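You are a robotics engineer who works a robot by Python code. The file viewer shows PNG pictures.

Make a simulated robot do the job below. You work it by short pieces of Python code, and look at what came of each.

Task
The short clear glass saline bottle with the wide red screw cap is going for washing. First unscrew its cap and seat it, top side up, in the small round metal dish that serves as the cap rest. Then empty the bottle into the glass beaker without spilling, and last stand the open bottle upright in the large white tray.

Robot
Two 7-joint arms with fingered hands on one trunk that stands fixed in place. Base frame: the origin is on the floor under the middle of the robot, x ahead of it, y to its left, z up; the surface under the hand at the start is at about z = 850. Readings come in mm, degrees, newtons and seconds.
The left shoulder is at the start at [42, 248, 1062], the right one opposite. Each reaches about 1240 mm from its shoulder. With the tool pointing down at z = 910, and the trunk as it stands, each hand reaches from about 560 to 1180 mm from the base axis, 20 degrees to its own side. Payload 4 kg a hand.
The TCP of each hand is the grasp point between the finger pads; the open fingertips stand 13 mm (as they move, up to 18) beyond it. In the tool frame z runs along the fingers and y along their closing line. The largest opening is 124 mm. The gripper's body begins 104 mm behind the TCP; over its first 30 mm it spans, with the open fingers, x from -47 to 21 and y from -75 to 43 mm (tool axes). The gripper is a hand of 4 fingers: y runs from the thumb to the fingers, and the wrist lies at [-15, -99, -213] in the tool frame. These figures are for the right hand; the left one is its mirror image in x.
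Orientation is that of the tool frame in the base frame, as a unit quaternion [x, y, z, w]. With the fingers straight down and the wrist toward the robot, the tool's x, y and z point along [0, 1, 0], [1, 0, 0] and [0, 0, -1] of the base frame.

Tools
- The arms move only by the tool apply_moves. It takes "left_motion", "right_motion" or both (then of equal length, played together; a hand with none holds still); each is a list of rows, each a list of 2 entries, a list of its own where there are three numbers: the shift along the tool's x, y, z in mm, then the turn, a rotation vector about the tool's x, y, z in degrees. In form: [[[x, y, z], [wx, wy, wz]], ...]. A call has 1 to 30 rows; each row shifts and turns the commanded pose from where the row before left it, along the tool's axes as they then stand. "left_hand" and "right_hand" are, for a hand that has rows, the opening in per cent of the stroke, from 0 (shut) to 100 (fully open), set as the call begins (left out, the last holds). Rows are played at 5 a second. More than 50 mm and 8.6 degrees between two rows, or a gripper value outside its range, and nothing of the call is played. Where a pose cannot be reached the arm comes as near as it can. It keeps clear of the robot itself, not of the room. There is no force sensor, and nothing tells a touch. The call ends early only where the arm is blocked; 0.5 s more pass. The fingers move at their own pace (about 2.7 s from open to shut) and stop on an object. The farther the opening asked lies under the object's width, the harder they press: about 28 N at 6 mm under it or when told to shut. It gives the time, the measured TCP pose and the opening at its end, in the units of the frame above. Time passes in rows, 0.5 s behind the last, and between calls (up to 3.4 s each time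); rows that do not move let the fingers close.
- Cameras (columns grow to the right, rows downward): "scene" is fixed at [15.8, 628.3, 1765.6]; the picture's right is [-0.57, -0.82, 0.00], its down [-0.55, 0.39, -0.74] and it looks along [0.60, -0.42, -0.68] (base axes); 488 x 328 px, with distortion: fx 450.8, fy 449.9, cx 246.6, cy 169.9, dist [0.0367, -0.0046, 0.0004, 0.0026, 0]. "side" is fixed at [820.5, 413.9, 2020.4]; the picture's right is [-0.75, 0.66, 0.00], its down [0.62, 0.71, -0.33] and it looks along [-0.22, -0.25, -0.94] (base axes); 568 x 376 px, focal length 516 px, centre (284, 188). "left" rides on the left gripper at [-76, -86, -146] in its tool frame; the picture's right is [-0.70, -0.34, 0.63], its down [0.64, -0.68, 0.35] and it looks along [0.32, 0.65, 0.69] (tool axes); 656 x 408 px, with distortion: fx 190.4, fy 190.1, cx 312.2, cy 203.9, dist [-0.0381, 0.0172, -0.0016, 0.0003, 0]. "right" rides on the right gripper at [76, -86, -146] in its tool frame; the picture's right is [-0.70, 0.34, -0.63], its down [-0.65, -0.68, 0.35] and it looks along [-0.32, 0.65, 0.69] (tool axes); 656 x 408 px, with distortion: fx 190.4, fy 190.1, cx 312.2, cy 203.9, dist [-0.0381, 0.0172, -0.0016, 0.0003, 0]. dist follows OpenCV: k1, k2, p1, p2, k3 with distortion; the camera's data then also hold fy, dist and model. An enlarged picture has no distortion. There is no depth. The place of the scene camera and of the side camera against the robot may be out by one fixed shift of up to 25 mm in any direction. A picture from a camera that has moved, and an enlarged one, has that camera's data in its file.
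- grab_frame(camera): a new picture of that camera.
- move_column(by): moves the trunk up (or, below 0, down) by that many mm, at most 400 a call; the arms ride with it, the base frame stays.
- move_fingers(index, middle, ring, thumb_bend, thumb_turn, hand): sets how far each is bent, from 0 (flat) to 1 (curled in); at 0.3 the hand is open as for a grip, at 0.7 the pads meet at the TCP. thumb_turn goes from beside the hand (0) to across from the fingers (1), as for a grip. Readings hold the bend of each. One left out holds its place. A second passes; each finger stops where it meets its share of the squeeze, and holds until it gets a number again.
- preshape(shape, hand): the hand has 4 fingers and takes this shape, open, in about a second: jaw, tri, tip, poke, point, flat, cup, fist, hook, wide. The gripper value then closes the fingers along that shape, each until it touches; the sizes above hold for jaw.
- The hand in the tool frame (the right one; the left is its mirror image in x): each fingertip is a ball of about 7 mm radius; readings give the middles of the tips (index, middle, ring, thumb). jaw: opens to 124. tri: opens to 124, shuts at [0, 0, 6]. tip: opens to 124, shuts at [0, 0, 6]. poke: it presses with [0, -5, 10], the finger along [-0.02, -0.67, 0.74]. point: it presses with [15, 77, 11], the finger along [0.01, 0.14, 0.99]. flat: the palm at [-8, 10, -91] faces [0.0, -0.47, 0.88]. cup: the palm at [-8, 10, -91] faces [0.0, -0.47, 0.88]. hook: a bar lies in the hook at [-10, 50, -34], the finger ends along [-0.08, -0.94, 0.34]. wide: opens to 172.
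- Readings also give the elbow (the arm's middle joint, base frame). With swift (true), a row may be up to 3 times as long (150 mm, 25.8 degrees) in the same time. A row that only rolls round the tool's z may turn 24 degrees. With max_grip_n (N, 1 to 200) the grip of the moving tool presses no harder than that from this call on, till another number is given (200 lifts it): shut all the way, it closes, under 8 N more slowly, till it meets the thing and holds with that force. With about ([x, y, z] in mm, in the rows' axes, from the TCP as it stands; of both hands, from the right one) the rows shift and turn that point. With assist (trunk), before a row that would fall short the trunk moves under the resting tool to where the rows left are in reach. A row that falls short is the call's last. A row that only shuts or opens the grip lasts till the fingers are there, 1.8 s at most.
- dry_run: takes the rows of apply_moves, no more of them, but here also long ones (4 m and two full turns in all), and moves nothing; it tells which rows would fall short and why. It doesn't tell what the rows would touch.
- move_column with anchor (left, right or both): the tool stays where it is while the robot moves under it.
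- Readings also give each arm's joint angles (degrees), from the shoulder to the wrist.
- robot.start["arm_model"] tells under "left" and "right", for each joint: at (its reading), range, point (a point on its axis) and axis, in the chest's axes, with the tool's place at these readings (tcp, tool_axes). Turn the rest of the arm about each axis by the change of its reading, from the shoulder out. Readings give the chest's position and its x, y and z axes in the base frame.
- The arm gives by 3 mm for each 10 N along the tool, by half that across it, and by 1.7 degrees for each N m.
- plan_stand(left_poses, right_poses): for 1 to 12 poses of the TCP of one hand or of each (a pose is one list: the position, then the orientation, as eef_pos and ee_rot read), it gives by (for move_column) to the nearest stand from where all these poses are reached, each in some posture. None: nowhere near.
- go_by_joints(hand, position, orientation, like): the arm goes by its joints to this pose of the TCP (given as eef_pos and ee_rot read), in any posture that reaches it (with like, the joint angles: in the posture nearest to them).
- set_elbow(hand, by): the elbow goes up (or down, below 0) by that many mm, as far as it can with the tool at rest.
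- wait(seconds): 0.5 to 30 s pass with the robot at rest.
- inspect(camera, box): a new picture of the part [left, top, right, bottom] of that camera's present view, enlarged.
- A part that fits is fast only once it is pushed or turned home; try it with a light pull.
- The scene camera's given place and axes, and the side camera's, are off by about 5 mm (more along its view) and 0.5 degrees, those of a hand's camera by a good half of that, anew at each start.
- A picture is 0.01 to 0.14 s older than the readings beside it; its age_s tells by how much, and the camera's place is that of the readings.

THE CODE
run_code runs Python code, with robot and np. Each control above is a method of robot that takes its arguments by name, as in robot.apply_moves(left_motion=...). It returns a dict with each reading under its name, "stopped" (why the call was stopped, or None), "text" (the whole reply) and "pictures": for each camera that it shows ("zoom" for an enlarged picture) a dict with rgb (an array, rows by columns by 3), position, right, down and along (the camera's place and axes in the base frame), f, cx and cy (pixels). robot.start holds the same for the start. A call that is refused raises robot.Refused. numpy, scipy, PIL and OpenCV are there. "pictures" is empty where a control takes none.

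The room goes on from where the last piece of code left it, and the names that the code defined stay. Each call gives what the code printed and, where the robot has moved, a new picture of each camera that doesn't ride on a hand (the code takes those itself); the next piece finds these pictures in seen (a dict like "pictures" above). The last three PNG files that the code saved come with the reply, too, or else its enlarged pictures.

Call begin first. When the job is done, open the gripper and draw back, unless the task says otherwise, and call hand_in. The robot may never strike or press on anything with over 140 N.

Request:
begin()

```text
The code runs in /workdir/runs/start0.
t: 0.0
left_eef_pos: [576.1, 627.3, 1214.7]
left_ee_rot: [0.707, 0.707, -0.002, -0.001]
left_gripper_width: 123.8
left_shape: jaw
left_bend: [0.3, 0.3, 0.3, 0.3, 0.98]
left_fingertips: [[-8.2, 68.4, 5.2], [8.7, 69.1, 5.2], [25.8, 69.9, 0.5], [0.0, -69.1, 0.8]]
left_joint angles: [78.7, 69.5, -13.6, 101.6, 76.0, -113.0, 16.8]
left_elbow: [234.1, 731.7, 1028.9]
right_eef_pos: [729.8, 35.2, 1265.0]
right_ee_rot: [0.708, 0.707, -0.001, -0.001]
right_gripper_width: 123.8
right_shape: jaw
right_bend: [0.3, 0.3, 0.3, 0.3, 0.98]
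right_fingertips: [[7.7, 68.9, 5.7], [-8.7, 69.4, 4.8], [-25.9, 70.7, -0.6], [-0.2, -68.8, 0.7]]
right_joint angles: [112.7, 16.3, -58.3, 88.9, 65.3, -112.3, 61.5]
right_elbow: [528.6, -365.4, 1200.9]
trunk travel left (down, up): [-225.0, 253.0]
chest position: [8.3, 5.1, 1065.8]
chest axes: [[0.9874, -0.0008, -0.1581], [0.0002, 1.0, -0.0037], [0.1581, 0.0037, 0.9874]]
at 0 s; pictures: scene, side
```

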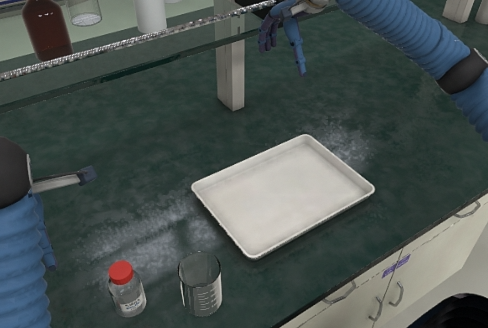

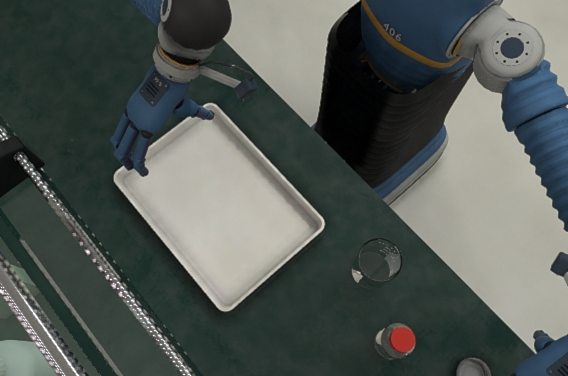

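```python
import json
from PIL import Image
print({k:(v if k not in ('pictures','text','arm_model') else None) for k,v in robot.start.items()})
print(robot.start['arm_model'])
for c,p in robot.start['pictures'].items():
    print(c,{k:v for k,v in p.items() if k!='rgb'})
L=robot.grab_frame(camera='left');R=robot.grab_frame(camera='right')
print(L['text'])
for n,r in (('left',L),('right',R)):
    p=r['pictures'][n]; print({k:v for k,v in p.items() if k!='rgb'})
    Image.fromarray(p['rgb']).resize((1312,816),Image.LANCZOS).save(n+'.png')
```

```text
{'stopped': None, 'text': None, 't': 0.0, 'left_eef_pos': [576.1, 627.3, 1214.7], 'left_ee_rot': [0.707, 0.707, -0.002, -0.001], 'left_gripper_width': 123.8, 'left_shape': 'jaw', 'left_bend': [0.3, 0.3, 0.3, 0.3, 0.98], 'left_fingertips': [[-8.2, 68.4, 5.2], [8.7, 69.1, 5.2], [25.8, 69.9, 0.5], [0.0, -69.1, 0.8]], 'left_joint angles': [78.7, 69.5, -13.6, 101.6, 76.0, -113.0, 16.8], 'left_elbow': [234.1, 731.7, 1028.9], 'right_eef_pos': [729.8, 35.2, 1265.0], 'right_ee_rot': [0.708, 0.707, -0.001, -0.001], 'right_gripper_width': 123.8, 'right_shape': 'jaw', 'right_bend': [0.3, 0.3, 0.3, 0.3, 0.98], 'right_fingertips': [[7.7, 68.9, 5.7], [-8.7, 69.4, 4.8], [-25.9, 70.7, -0.6], [-0.2, -68.8, 0.7]], 'right_joint angles': [112.7, 16.3, -58.3, 88.9, 65.3, -112.3, 61.5], 'right_elbow': [528.6, -365.4, 1200.9], 'trunk travel left (down, up)': [-225.0, 253.0], 'chest position': [8.3, 5.1, 1065.8], 'chest axes': [[0.9874, -0.0008, -0.1581], [0.0002, 1.0, -0.0037], [0.1581, 0.0037, 0.9874]], 'pictures': None, 'arm_model': None}
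{'left': {'at': [78.65, 69.53, -13.63, 101.57, 75.98, -113.0, 16.83], 'range': [[-66.0, 170.0], [-23.0, 147.0], [-147.0, 147.0], [2.0, 144.0], [-164.0, 164.0], [-115.0, 115.0], [-172.0, 172.0]], 'point': [[34.1, 158.8, 2.0], [34.1, 244.1, 2.3], [87.5, 390.3, -7.7], [227.0, 728.3, 2.5], [292.4, 719.6, 146.0], [398.8, 630.9, 441.5], [438.6, 631.2, 403.5]], 'axis': [[0.0006, -1.0, -0.0037], [0.1917, -0.0035, 0.9814], [-0.3427, -0.9373, 0.0636], [0.8486, -0.3379, -0.4071], [-0.3261, 0.2717, -0.9054], [-0.1986, -0.9561, -0.2154], [-0.7233, -0.0054, 0.6905]], 'slides': [False, False, False, False, False, False, False], 'tcp': [531.2, 617.3, 247.1], 'tool_axes': [[-0.0014, 1.0, 0.0063], [0.9868, 0.0003, 0.1621], [0.1621, 0.0064, -0.9868]]}, 'right': {'at': [112.7, 16.26, -58.32, 88.88, 65.28, -112.28, 61.48], 'range': [[-66.0, 170.0], [-23.0, 147.0], [-147.0, 147.0], [2.0, 144.0], [-164.0, 164.0], [-115.0, 115.0], [-172.0, 172.0]], 'point': [[34.3, -166.7, 0.8], [34.4, -252.0, 0.4], [172.3, -295.9, 58.8], [494.5, -368.3, 216.1], [531.5, -254.9, 319.5], [541.7, 9.2, 511.0], [581.4, 9.5, 473.0]], 'axis': [[0.0006, -1.0, -0.0037], [0.3907, 0.0036, -0.9205], [0.8839, -0.2809, 0.374], [-0.4675, -0.5072, 0.724], [0.031, 0.8091, 0.5868], [0.607, -0.4817, 0.6321], [0.7231, 0.0047, -0.6907]], 'slides': [False, False, False, False, False, False, False], 'tcp': [673.9, 25.5, 316.8], 'tool_axes': [[-0.0001, 1.0, 0.0067], [0.9868, -0.001, 0.1618], [0.1618, 0.0066, -0.9868]]}}
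scene {'position': array([  15.8,  628.3, 1765.6]), 'right': array([-0.5716, -0.8206,  0.    ]), 'down': array([-0.5545,  0.3863, -0.7371]), 'along': array([ 0.6048, -0.4213, -0.6758]), 'f': 450.8, 'cx': 246.6, 'cy': 169.9, 'fy': 449.9, 'dist': array([ 0.0367, -0.0046,  0.0004,  0.0026,  0.    ]), 'model': 'radial', 'age_s': 0.084}
right {'position': array([ 642.7,  110.8, 1411.3]), 'right': array([ 0.3371, -0.6957,  0.6343]), 'down': array([-0.6829, -0.6445, -0.3439]), 'along': array([ 0.6481, -0.3172, -0.6924]), 'f': 190.4, 'cx': 312.2, 'cy': 203.9, 'fy': 190.1, 'dist': array([-0.0381,  0.0172, -0.0016,  0.0003,  0.    ]), 'model': 'radial', 'age_s': 0.046}
left {'position': array([ 491.6,  551. , 1363.8]), 'right': array([-0.3383, -0.6954, -0.634 ]), 'down': array([-0.6814,  0.6457, -0.3447]), 'along': array([ 0.649 ,  0.3155, -0.6922]), 'f': 190.4, 'cx': 312.2, 'cy': 203.9, 'fy': 190.1, 'dist': array([-0.0381,  0.0172, -0.0016,  0.0003,  0.    ]), 'model': 'radial', 'age_s': 0.053}
side {'position': array([ 820.5,  413.9, 2020.4]), 'right': array([-0.7513,  0.66  ,  0.    ]), 'down': array([ 0.6235,  0.7098, -0.3279]), 'along': array([-0.2164, -0.2464, -0.9447]), 'f': 516.5, 'cx': 284.0, 'cy': 188.0, 'age_s': 0.109}
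taken
{'position': array([ 491.6,  551. , 1363.8]), 'right': array([-0.3383, -0.6954, -0.634 ]), 'down': array([-0.6814,  0.6457, -0.3447]), 'along': array([ 0.649 ,  0.3155, -0.6922]), 'f': 190.4, 'cx': 312.2, 'cy': 203.9, 'fy': 190.1, 'dist': array([-0.0381,  0.0172, -0.0016,  0.0003,  0.    ]), 'model': 'radial', 'age_s': 0.053}
{'position': array([ 642.7,  110.8, 1411.3]), 'right': array([ 0.3371, -0.6957,  0.6343]), 'down': array([-0.6829, -0.6445, -0.3439]), 'along': array([ 0.6481, -0.3172, -0.6924]), 'f': 190.4, 'cx': 312.2, 'cy': 203.9, 'fy': 190.1, 'dist': array([-0.0381,  0.0172, -0.0016,  0.0003,  0.    ]), 'model': 'radial', 'age_s': 0.046}
at 0 s; pictures: left.png, right.png
```

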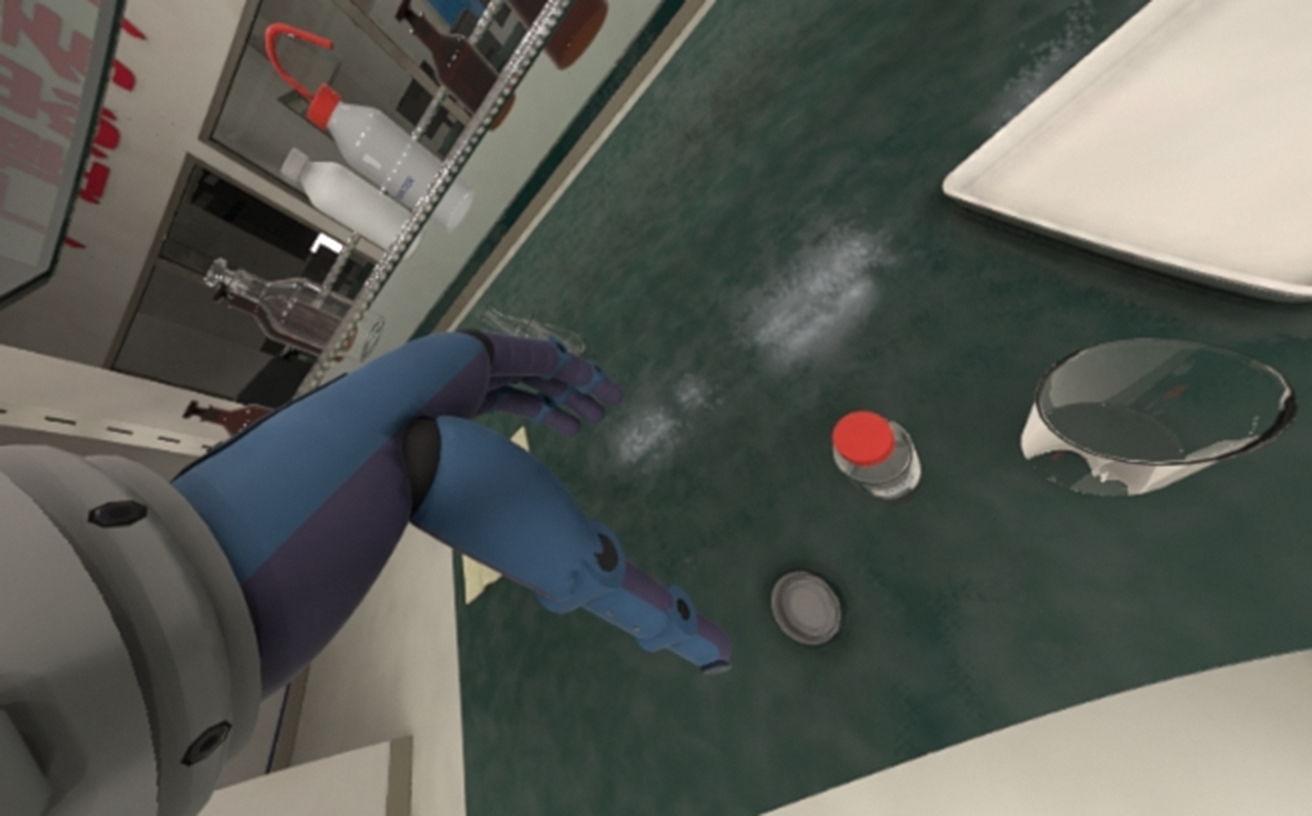

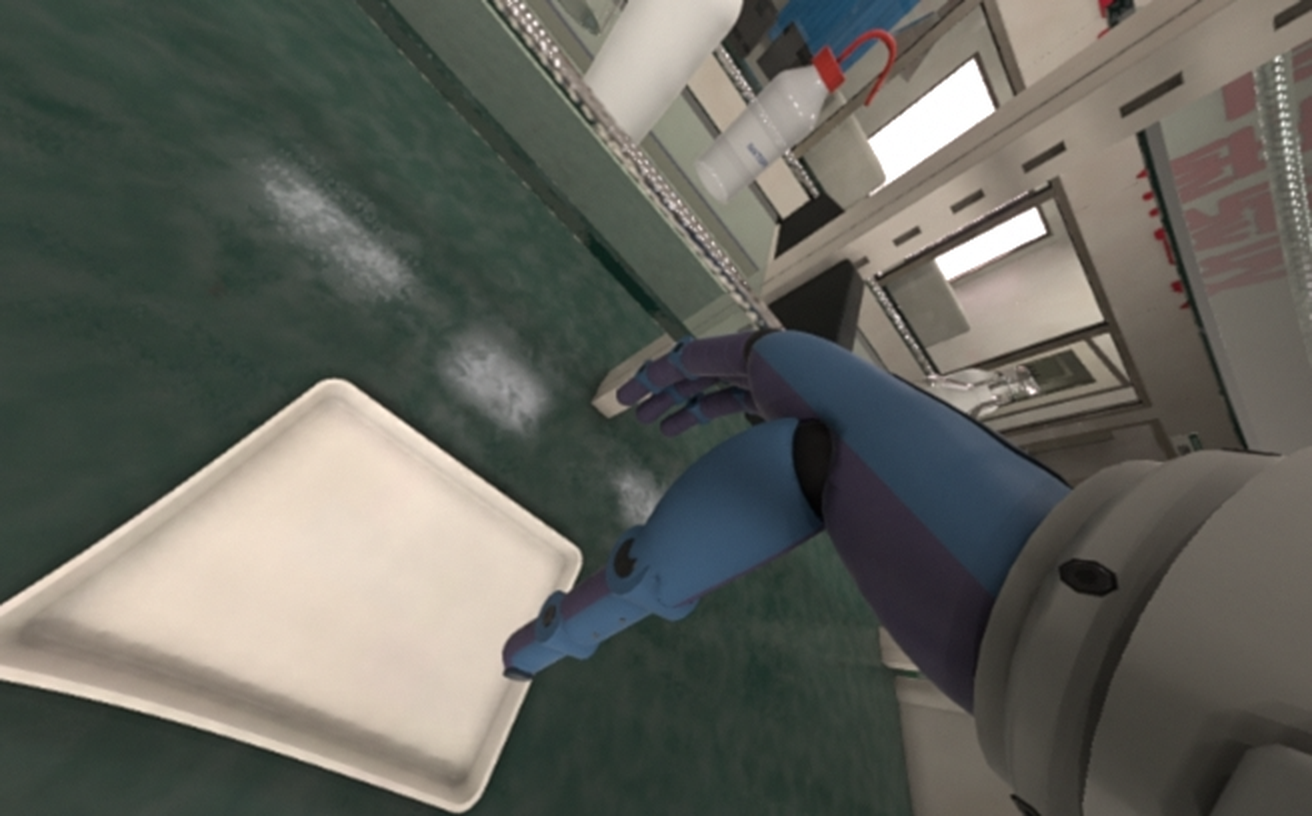

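```python
Z={}
def zoom(cam,box,name=None):
    r=robot.inspect(camera=cam,box=box)
    p=r['pictures']['zoom']
    if name:
        Z[name]=p
        Image.fromarray(p['rgb']).save(name+'.png')
    print(name,p['rgb'].shape,{k:v for k,v in p.items() if k!='rgb'})
    return p
zoom('scene',[90,228,240,328],'sc1')
zoom('side',[340,226,540,376],'sd1')
zoom('left',[370,180,490,330],'l1')
```

```text
sc1 (327, 488, 3) {'position': array([  15.8,  628.3, 1765.6]), 'right': array([-0.5716, -0.8206,  0.    ]), 'down': array([-0.5545,  0.3863, -0.7371]), 'along': array([ 0.6048, -0.4213, -0.6758]), 'f': 1470.1, 'cx': 509.4, 'cy': -188.0, 'age_s': 0.084}
sd1 (376, 568, 3) {'position': array([ 820.5,  413.9, 2020.4]), 'right': array([-0.7513,  0.66  ,  0.    ]), 'down': array([ 0.6235,  0.7098, -0.3279]), 'along': array([-0.2164, -0.2464, -0.9447]), 'f': 1294.8, 'cx': -107.0, 'cy': -95.3, 'age_s': 0.109}
l1 (412, 656, 3) {'position': array([ 491.6,  551. , 1363.8]), 'right': array([-0.3383, -0.6954, -0.634 ]), 'down': array([-0.6814,  0.6457, -0.3447]), 'along': array([ 0.649 ,  0.3155, -0.6922]), 'f': 510.3, 'cx': 6.9, 'cy': 64.5, 'age_s': 0.053}
at 0 s; pictures: sc1.png, sd1.png, l1.png
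```

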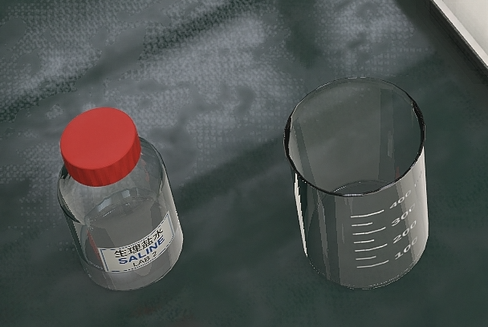

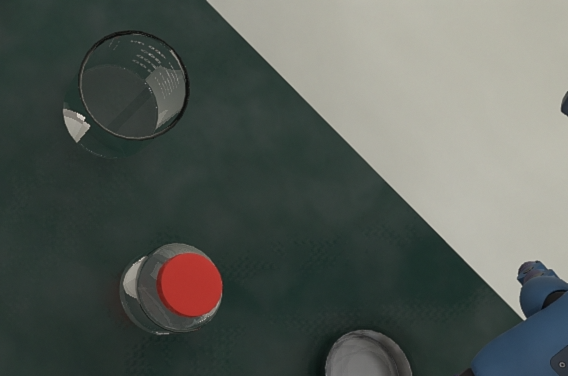

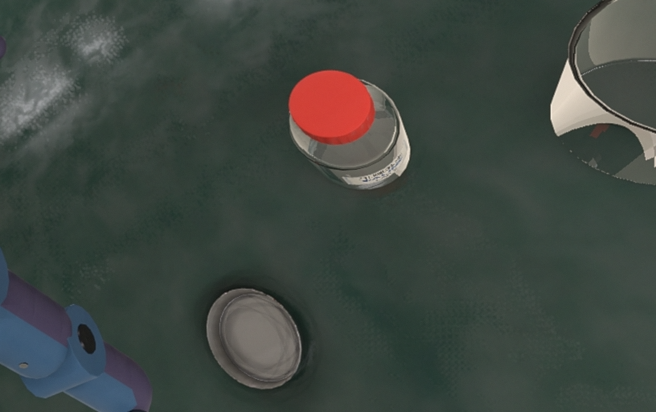

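```python
import cv2
from scipy.spatial.transform import Rotation as Rot
from scipy.optimize import least_squares
def ray(p,u,v):
    f=p['f'];fy=p.get('fy',f)
    if 'dist' in p:
        K=np.array([[f,0,p['cx']],[0,fy,p['cy']],[0,0,1]])
        x,y=cv2.undistortPoints(np.array([[[u,v]]],float),K,np.array(p['dist'],float))[0,0]
    else:
        x=(u-p['cx'])/f;y=(v-p['cy'])/fy
    d=x*np.array(p['right'])+y*np.array(p['down'])+np.array(p['along'])
    return np.array(p['position'],float),d/np.linalg.norm(d)
def onz(p,u,v,z):
    o,d=ray(p,u,v); return o+d*(z-o[2])/d[2]
def proj(p,X):
    X=np.atleast_2d(X)-p['position']
    x=X@p['right']/(X@p['along']); y=X@p['down']/(X@p['along'])
    if 'dist' in p:
        k1,k2,p1,p2,k3=p['dist'];r2=x*x+y*y;s=1+k1*r2+k2*r2**2+k3*r2**3
        x,y=x*s+2*p1*x*y+p2*(r2+2*x*x),y*s+p1*(r2+2*y*y)+2*p2*x*y
    return np.stack([p['cx']+p['f']*x,p['cy']+p.get('fy',p['f'])*y],1)
def tri(rays):
    A=np.zeros((3,3));b=np.zeros(3)
    for o,d in rays:
        M=np.eye(3)-np.outer(d,d);A+=M;b+=M@o
    X=np.linalg.solve(A,b)
    return X,[np.linalg.norm((np.eye(3)-np.outer(d,d))@(X-o)) for o,d in rays]
np.set_printoptions(precision=1,suppress=True)
a=[ray(Z['sc1'],98,138),ray(Z['sd1'],191,285),ray(Z['l1'],329,103)]
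print('cap',tri(a),tri(a[:2]),tri(a[1:]),tri(a[::2]))
a=[ray(Z['sc1'],355,136),ray(Z['sd1'],134,85)]
print('beaker rim',tri(a))
print('dish',onz(Z['l1'],254,338,860),onz(Z['sd1'],368,372,860))
print('bottle base', onz(Z['sc1'],137,252,850), onz(Z['sd1'],163,292,850))
S=robot.start['pictures']
for (u1,v1),(u2,v2) in [((192,186),(226,311)),((307,134),(114,177)),((375,189),(212,103)),((252,258),(324,225))]:
    print(tri([ray(S['scene'],u1,v1),ray(S['side'],u2,v2)]))
# edge of the table
for u,v in [(240,60),(380,197),(530,350)]: print(onz(S['side'],u,v,850))
```

```text
cap (array([617.3, 527.5, 983.9]), [np.float64(3.504983340406321), np.float64(2.0279451004332048), np.float64(4.831307049344562)]) (array([615. , 528.5, 981.8]), [np.float64(0.8681632689111607), np.float64(0.8681632689112109)]) (array([617.7, 526.2, 996.3]), [np.float64(0.2207424573178707), np.float64(0.22074245731758058)]) (array([629.4, 525.6, 962.9]), [np.float64(1.3650401257413198), np.float64(1.3650401257413303)])
beaker rim (array([533.7, 388.6, 965.1]), [np.float64(1.0427670294326956), np.float64(1.0427670294326434)])
dish [542.7 689.2 860. ] [529.1 688.9 860. ]
bottle base [611.9 528.4 850. ] [611.1 530.1 850. ]
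(array([838.1, 243.4, 883.4]), [np.float64(2.1557024813280896), np.float64(2.1557024813281678)])
(array([ 840.2, -174.9,  877. ]), [np.float64(4.825911375152754), np.float64(4.825911375152542)])
(array([ 544.3, -172.9,  875.1]), [np.float64(1.4680763091666256), np.float64(1.468076309166675)])
(array([548.1, 242.4, 874.3]), [np.float64(0.5488440795706901), np.float64(0.5488440795707508)])
[ 404.5 -234.7  850. ]
[395.4 276.8 850. ]
[397.4 738.6 850. ]
at 0 s; pictures: none, as the robot has not moved
```

```python
def plane(p,a,b):
    o,d1=ray(p,*a);_,d2=ray(p,*b);n=np.cross(d1,d2);return o,n/np.linalg.norm(n)
o,n=plane(S['side'],(22,160),(188,372))
for uv in [(0,76),(130,42),(250,9)]:
    o2,d=ray(S['scene'],*uv);print('rail',o2+d*((o-o2)@n)/(d@n))
print('post',onz(S['scene'],235,110,850))
st=dict(robot.start)
def upd(r):
    global st
    for k,v in r.items():
        if k not in('pictures',): st[k]=v
    return r
def pose(h):
    return np.array(st[h+'_eef_pos'],float),Rot.from_quat(st[h+'_ee_rot'])
def rows_to(p0,R0,p1,R1,step=30,astep=7,n=None):
    dp=np.array(p1,float)-p0; rv=(R0.inv()*R1).as_rotvec()
    if n is None: n=max(1,int(np.ceil(max(np.linalg.norm(dp)/step,np.degrees(np.linalg.norm(rv))/astep))))
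    rows=[]
    for i in range(n):
        Ri=R0*Rot.from_rotvec(rv*i/n)
        rows.append([(Ri.inv().apply(dp/n)).tolist(),np.degrees(rv/n).tolist()])
    return rows
def show(h):
    p,R=pose(h);M=R.as_matrix()
    print(h,'pos',p,'x',np.round(M[:,0],3).tolist(),'y',np.round(M[:,1],3).tolist(),'z',np.round(M[:,2],3).tolist(),'w',st[h+'_gripper_width'],'J',st[h+'_joint angles'],'elb',st[h+'_elbow'],'t',st['t'])
def play(h,rows,grip=None,**kw):
    for i in range(0,len(rows),30):
        a={h+'_motion':rows[i:i+30]}
        if grip is not None and i==0:a[h+'_hand']=grip
        r=upd(robot.apply_moves(**a,**kw))
        if r['stopped']:
            print('STOPPED',r['stopped']);break
    return r
def goto(h,p1,R1=None,grip=None,step=30,astep=7,**kw):
    p0,R0=pose(h)
    if R1 is None:R1=R0
    r=play(h,rows_to(p0,R0,p1,R1,step,astep),grip,**kw)
    show(h);return r
def Rdown(yaw):
    return Rot.from_euler('z',yaw,degrees=True)*Rot.from_matrix(np.array([[0,1,0],[1,0,0],[0,0,-1.]]).T)
def Rside(a,pitch=0):
    # right hand, x up, z = +y turned ccw by a; pitch: fingers down about tool y
    R=Rot.from_euler('z',a,degrees=True)*Rot.from_matrix(np.array([[0,0,1],[1,0,0],[0,1,0.]]).T)
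    return R*Rot.from_euler('y',-pitch,degrees=True)
print(Rside(45,15).as_matrix().round(2).tolist())
for a in (30,45,60):
    R=Rside(a,0)
    print(a,robot.plan_stand(right_poses=[[615,528,915]+R.as_quat().tolist()])['text'])
p0,R0=pose('left')
print(robot.dry_run(left_motion=rows_to(p0,R0,[617,527,1080],Rdown(0),n=1))['text'])
```

```text
rail [ 916.1  579.7 1308.3]
rail [ 919.1  311.5 1301.7]
rail [ 922.3  -13.1 1296.2]
post [1114.7  -87.4  850. ]
[[-0.18, 0.71, -0.68], [0.18, 0.71, 0.68], [0.97, -0.0, -0.26]]
30 by: -100.0
45 by: -200.0
60 by: -200.0
every row is in reach
left fingertips at the last pose, as now bent (base frame): [[687.0, 517.0, 1079.0], [687.0, 534.0, 1079.0], [688.0, 551.0, 1084.0], [549.0, 525.0, 1082.0]]
at 0 s; pictures: scene, side
```

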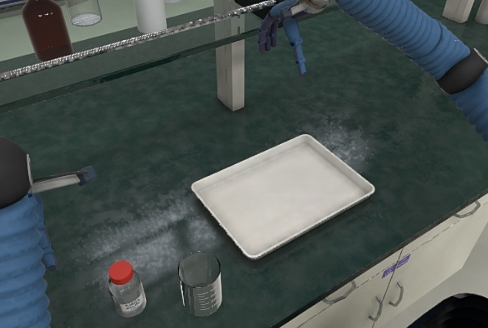

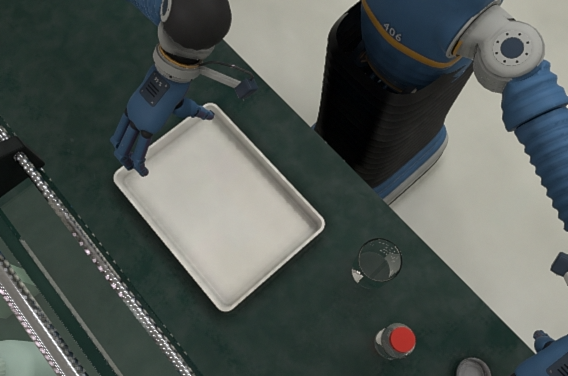

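```python
AM=robot.start['arm_model']
def chest():
    return np.array(st['chest position'],float),np.array(st['chest axes'],float).T
def fk(h,q,ch=None):
    m=AM[h];R=np.eye(3);t=np.zeros(3);pts=[]
    for i in range(7):
        pt=np.array(m['point'][i]);ax=np.array(m['axis'][i]);ax=ax/np.linalg.norm(ax)
        pts.append(R@pt+t)
        Ri=Rot.from_rotvec(ax*np.radians(q[i]-m['at'][i])).as_matrix()
        t=t+R@(pt-Ri@pt);R=R@Ri
    p=R@np.array(m['tcp'])+t;Rt=R@np.array(m['tool_axes']).T
    c,C=ch or chest()
    return C@p+c,Rot.from_matrix(C@Rt),np.array([C@x+c for x in pts])
for h in('left','right'):
    p,R,pts=fk(h,st[h+'_joint angles']);print(p,R.as_quat().round(3).tolist(),pts)
def ik(h,p,R,q0,w=0.02,ch=None,elb=None):
    lo,hi=np.array(AM[h]['range']).T
    def f(q):
        pp,RR,pts=fk(h,q,ch)
        r=[pp-p,np.degrees((RR*R.inv()).as_rotvec())*5,w*(q-q0)]
        if elb is not None: r.append([0.02*(pts[3][2]-elb)])
        return np.concatenate(r)
    s=least_squares(f,np.clip(q0,lo+1.1,hi-1.1),bounds=(lo+1,hi-1))
    return s.x,np.linalg.norm(s.fun[:6])
q0=np.array(st['right_joint angles'])
for a in (20,30,45,60):
  for pitch in (0,15,25):
    R=Rside(a,pitch)
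    q,e=ik('right',np.array([615,528,910]),R,np.array([80,0,-70,60,0,0,0.]))
    print(a,pitch,q,round(e,1),fk('right',q)[2][[3,5]].tolist().__repr__()[:0],fk('right',q)[2][3],fk('right',q)[2][5],robot.plan_stand(right_poses=[[615,528,910]+R.as_quat().tolist()])['text'])
```

```text
[ 571.8  622.5 1224.1] [0.708, 0.707, 0.003, 0.001] [[  42.3  163.9 1061.8]
 [  42.4  249.2 1061.8]
 [  93.6  395.3 1042.9]
 [ 233.2  733.1 1029.8]
 [ 320.3  724.8 1161.3]
 [ 471.6  637.  1436.8]
 [ 504.9  637.1 1393. ]]
[ 723.7   30.8 1272.1] [0.708, 0.706, 0.002, 0.0] [[  42.3 -161.6 1061.8]
 [  42.3 -246.9 1061.7]
 [ 187.6 -290.8 1097.7]
 [ 530.6 -363.2 1202.4]
 [ 583.5 -249.5 1298.2]
 [ 623.9   15.3 1484.8]
 [ 657.1   15.4 1441. ]]
20 0 [ 45.3 -17.5 -47.5  84.3  47.6 -33.5  65.2] 0.0  [352.5 -64.9 684.5] [594.9 293.9 895. ] by: 0.0
20 15 [ 49.  -18.6 -47.   85.8  37.9 -47.7  67.3] 0.0  [373.8 -55.7 707.9] [593.7 297.  950.7] by: 0.0
20 25 [ 52.2 -19.5 -47.5  85.8  33.5 -56.5  67.1] 0.0  [390.7 -47.8 729.1] [590.2 306.7 986.5] by: 0.0
30 0 [ 53.1 -14.2 -52.   78.7  72.4 -32.4  51.7] 0.0  [405.9 -91.9 721.9] [635.8 293.9 895. ] by: -100.0
30 15 [ 58.2 -13.8 -53.3  80.4  59.5 -42.7  59.3] 0.0  [434.3 -94.4 754. ] [634.1 296.8 950.7] by: -100.0
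30 25 [ 60.9 -14.7 -53.4  80.8  53.3 -50.6  60.6] 0.0  [446.8 -86.4 774.9] [629.  305.7 986.5] by: -100.0
45 0 [ 52.8 -21.7 -40.5  67.4  86.7 -52.5  29.5] 0.0  [391.9 -32.5 740.1] [695.7 307.3 895. ] by: -200.0
45 15 [ 59.9 -18.4 -47.   69.5  79.8 -53.7  34.7] 0.0  [435.3 -57.5 776.5] [693.3 309.7 950.7] by: -200.0
45 25 [ 64.3 -17.3 -50.6  70.5  74.7 -55.9  37.6] 0.0  [457.6 -65.6 804.2] [686.  316.9 986.5] by: -200.0
60 0 [ 64.1 -22.  -47.2  51.8 110.7 -61.9  15.5] 0.0  [444.6 -27.4 813.5] [750.  335.6 895. ] by: -200.0
60 15 [ 66.8 -22.  -46.7  54.6  97.3 -64.9  17.4] 0.0  [456.1 -27.6 833. ] [747.1 337.3 950.6] by: -200.0
60 25 [ 68.8 -22.  -47.3  56.6  89.4 -66.7  18.3] 0.0  [463.4 -27.3 847. ] [738.2 342.5 986.4] by: -200.0
at 0 s; pictures: scene, side
```

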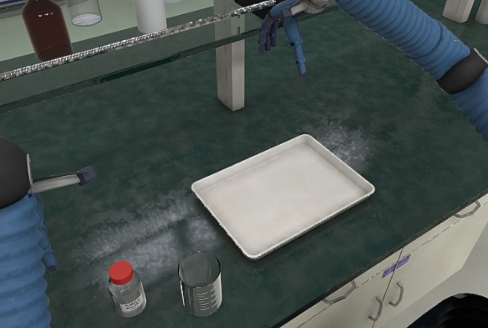

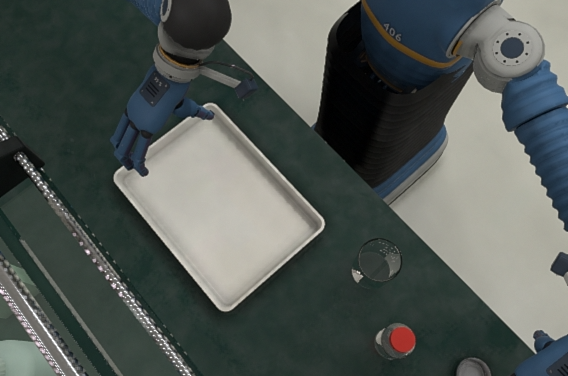

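```python
def ik(h,p,R,q0,w=0.02,ch=None,elb=None,we=0.05):
    lo,hi=np.array(AM[h]['range']).T
    def f(q):
        pp,RR,pts=fk(h,q,ch)
        r=[pp-p,np.degrees((RR*R.inv()).as_rotvec())*5,w*(q-q0)]
        if elb is not None: r.append([we*(pts[3][2]-elb)])
        return np.concatenate(r)
    s=least_squares(f,np.clip(q0,lo+1.1,hi-1.1),bounds=(lo+1,hi-1))
    return s.x,np.linalg.norm(s.fun[:6])
for a in (20,30,45,60):
  for pitch in (0,20):
    R=Rside(a,pitch)
    q,e=ik('right',np.array([615,528,910]),R,np.array([90,0,-90,60,0,0,0.]),w=0.005,elb=1080)
    pts=fk('right',q)[2]
    print(a,pitch,q,round(e,1),pts[3],pts[5])
p0,R0=pose('right')
for a,pitch in ((30,20),(45,20),(45,0)):
    print(robot.dry_run(right_motion=rows_to(p0,R0,[615,528,910],Rside(a,pitch),n=1))['text'])
```

```text
20 0 [ 79.5  -3.  -87.   84.3 -10.8 -13.6 171. ] 1.1 [ 531.2 -183.3  892.6] [595.  293.8 896.4]
20 20 [ 101.7   -5.  -103.6   86.    13.3  -18.4  163.1] 0.0 [ 556.9 -166.  1079.3] [592.2 301.2 968.9]
30 0 [ 102.5   -7.9 -114.2   78.7  101.3   23.3   88. ] 0.0 [ 552.7 -142.7 1079.7] [635.8 293.9 895. ]
30 20 [ 101.7   -5.5 -104.    80.7   36.6   -4.4  137.3] 0.0 [ 556.3 -161.9 1078.5] [631.9 300.6 968.9]
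45 0 [ 81.6  -7.3 -85.7  67.4 163.  -23.9  -1.4] 0.7 [ 531.3 -144.8  912.9] [695.7 307.3 895.8]
45 20 [  98.2   -7.7 -100.4   70.   163.   -19.2    3.4] 0.1 [ 552.6 -141.4 1049.7] [690.1 312.7 968.9]
60 0 [ 103.4  -19.3 -124.9   51.8   47.6   53.9  148.9] 0.0 [ 523.1  -46.5 1079.8] [750.1 335.7 895.1]
60 20 [ 94.8 -13.2 -96.   55.6 163.  -42.4  -4.3] 0.2 [ 538.7  -92.9 1022.7] [743.3 339.5 969. ]
every row is in reach
right fingertips at the last pose, as now bent (base frame): [[670.0, 567.0, 918.0], [673.0, 562.0, 902.0], [679.0, 554.0, 888.0], [554.0, 493.0, 912.0]]
every row is in reach
right fingertips at the last pose, as now bent (base frame): [[658.0, 581.0, 918.0], [662.0, 576.0, 902.0], [670.0, 570.0, 888.0], [565.0, 478.0, 912.0]]
every row is in reach
right fingertips at the last pose, as now bent (base frame): [[659.0, 579.0, 921.0], [659.0, 579.0, 904.0], [664.0, 576.0, 887.0], [565.0, 478.0, 912.0]]
at 0 s; pictures: scene, side
```

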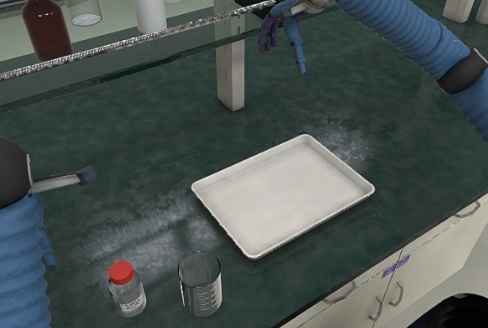

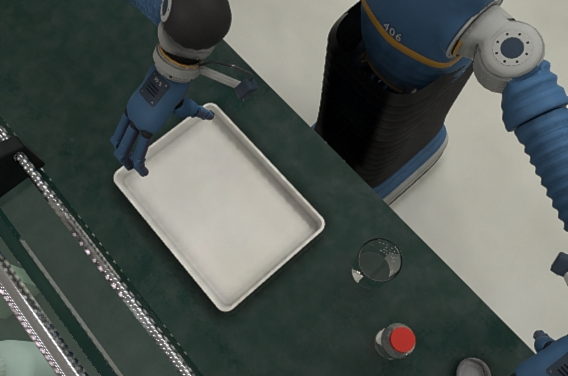

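```python
pl=L['pictures']['left']
for uv in [(240,290),(262,215),(270,165),(230,330),(232,400)]: print(uv,onz(pl,*uv,850))
goto('left',[570,610,1110],Rdown(0))
def grab(cam,name=None,scale=2):
    r=robot.grab_frame(camera=cam);p=r['pictures'][cam]
    if name:
        Z[name]=p
        im=Image.fromarray(p['rgb']);im.resize((im.width*scale,im.height*scale),Image.LANCZOS).save(name+'.png')
    return p
def zoom_at(cam,X,half,name):
    p=robot.grab_frame(camera=cam)['pictures'][cam]
    u,v=proj(p,np.array(X,float))[0];H,W=p['rgb'].shape[:2]
    hw=half*W/H
    u=min(max(u,hw),W-hw);v=min(max(v,half),H-half)
    r=robot.inspect(camera=cam,box=[int(u-hw),int(v-half),int(u+hw),int(v+half)])
    z=r['pictures']['zoom'];Z[name]=z
    im=Image.fromarray(z['rgb']);im.resize((im.width*2,im.height*2),Image.LANCZOS).save(name+'.png')
    return z
grab('left','l2')
zoom_at('left',[617,527,930],45,'l2b');zoom_at('left',[540,689,860],35,'l2d')
```

```text
(240, 290) [ 886.  1295.6  850. ]
(262, 215) [1150.4 1057.8  850. ]
(270, 165) [1415.2  912.   850. ]
(230, 330) [ 758.8 1393.3  850. ]
(232, 400) [ 539.8 1403.5  850. ]
left pos [ 571.1  610.7 1112.4] x [-0.0, 1.0, -0.001] y [1.0, -0.0, -0.004] z [-0.004, -0.001, -1.0] w 123.8 J [61.8, 87.3, -18.3, 111.1, 86.6, -88.6, 21.9] elb [90.0, 763.7, 1064.5] t 2.2
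at 2 s; pictures: scene, side, l2.png, l2b.png, l2d.png
```

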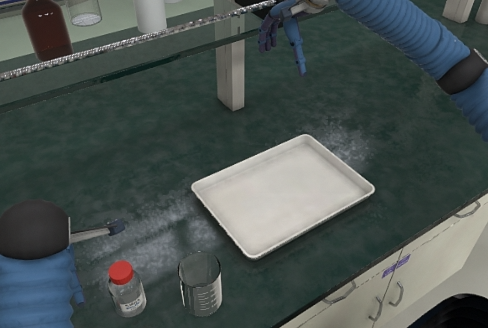

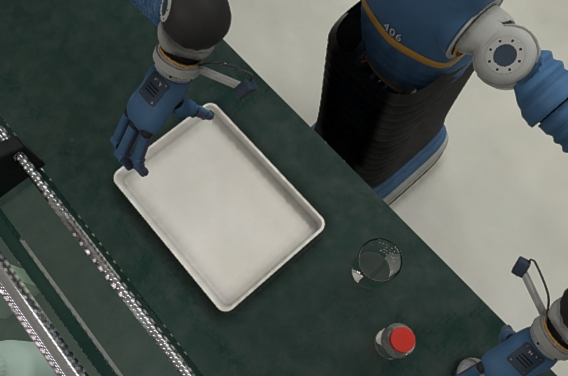

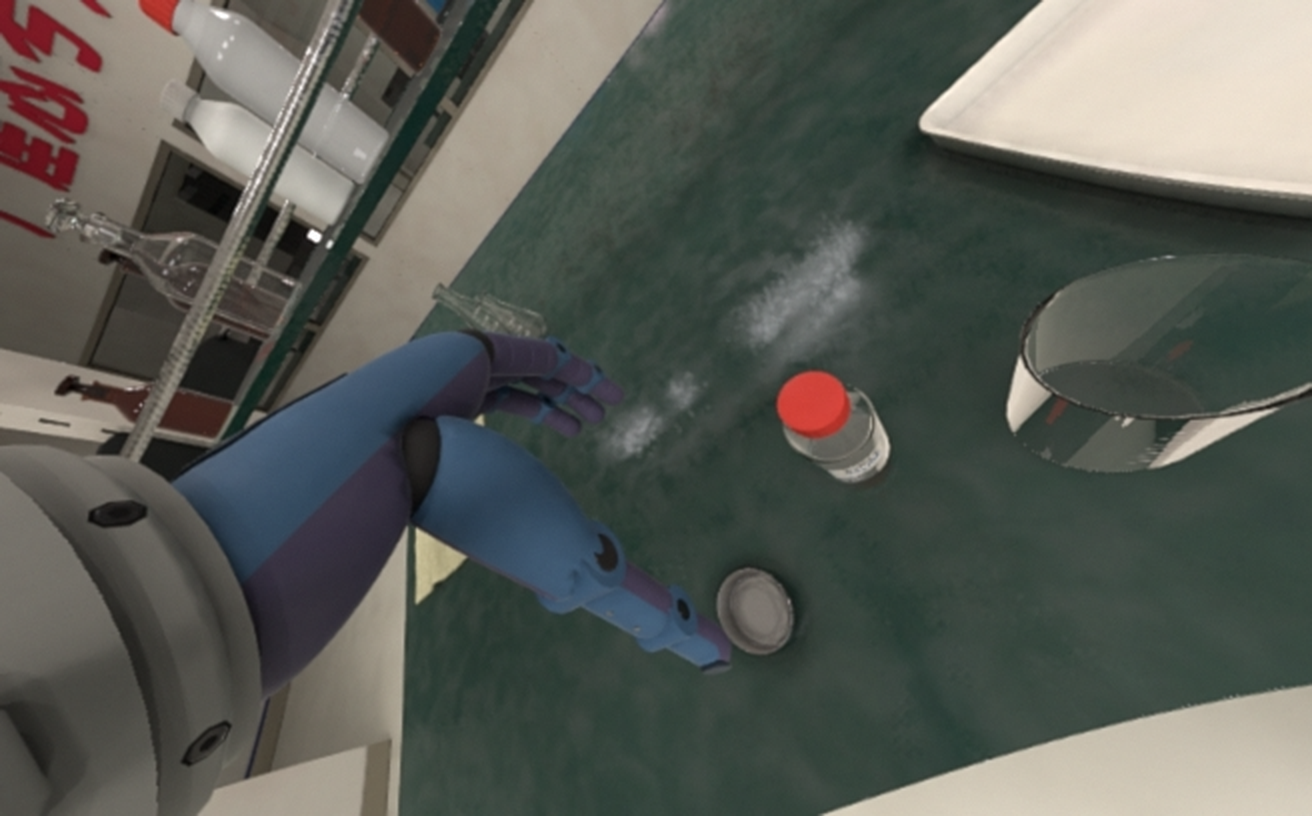

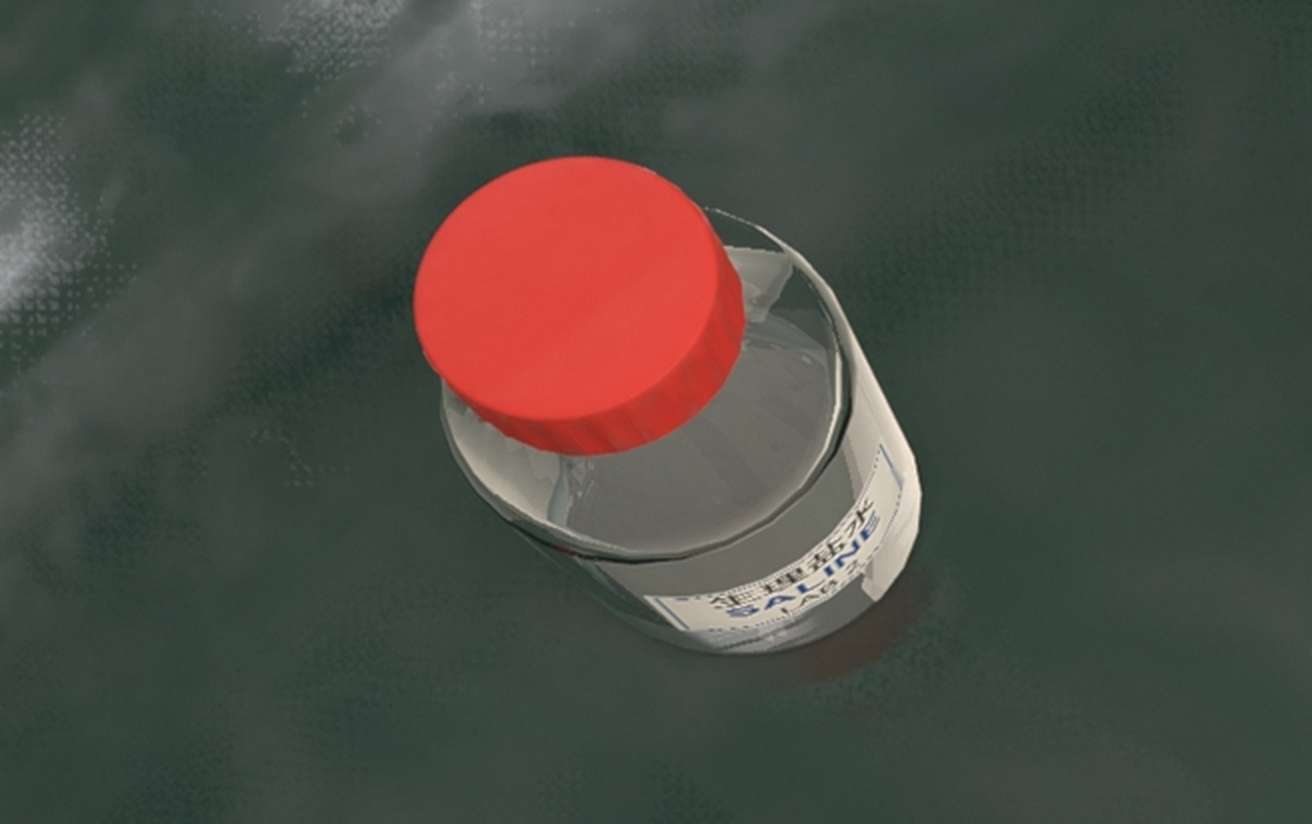

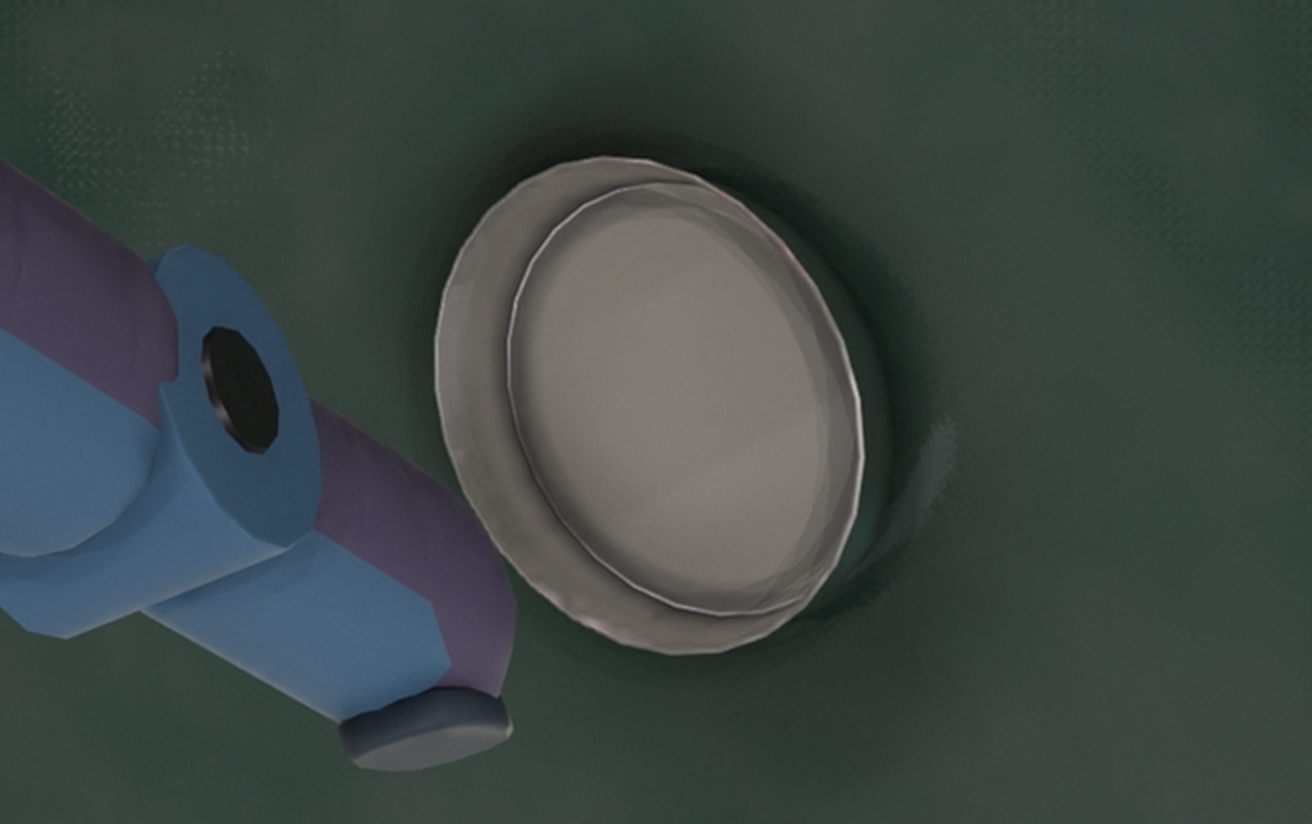

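```python
p0,R0=pose('left')
tgt=[700,700,1030];Rt=Rdown(-70)
print(robot.dry_run(left_motion=rows_to(p0,R0,tgt,Rt))['text'])
goto('left',tgt,Rt)
grab('left','l3')
zoom_at('left',[617,527,920],50,'l3b');zoom_at('left',[540,689,860],45,'l3d')
```

```text
every row is in reach
left fingertips at the last pose, as now bent (base frame): [[716.0, 630.0, 1027.0], [732.0, 636.0, 1027.0], [748.0, 641.0, 1033.0], [676.0, 762.0, 1031.0]]
left pos [ 699.2  697.5 1031.5] x [0.94, 0.341, 0.006] y [0.341, -0.94, -0.001] z [0.006, 0.003, -1.0] w 123.8 J [75.3, 65.1, -28.1, 72.0, 102.3, -108.6, -59.4] elb [269.7, 713.3, 999.5] t 4.9
at 5 s; pictures: scene, side, l3.png, l3b.png, l3d.png
```

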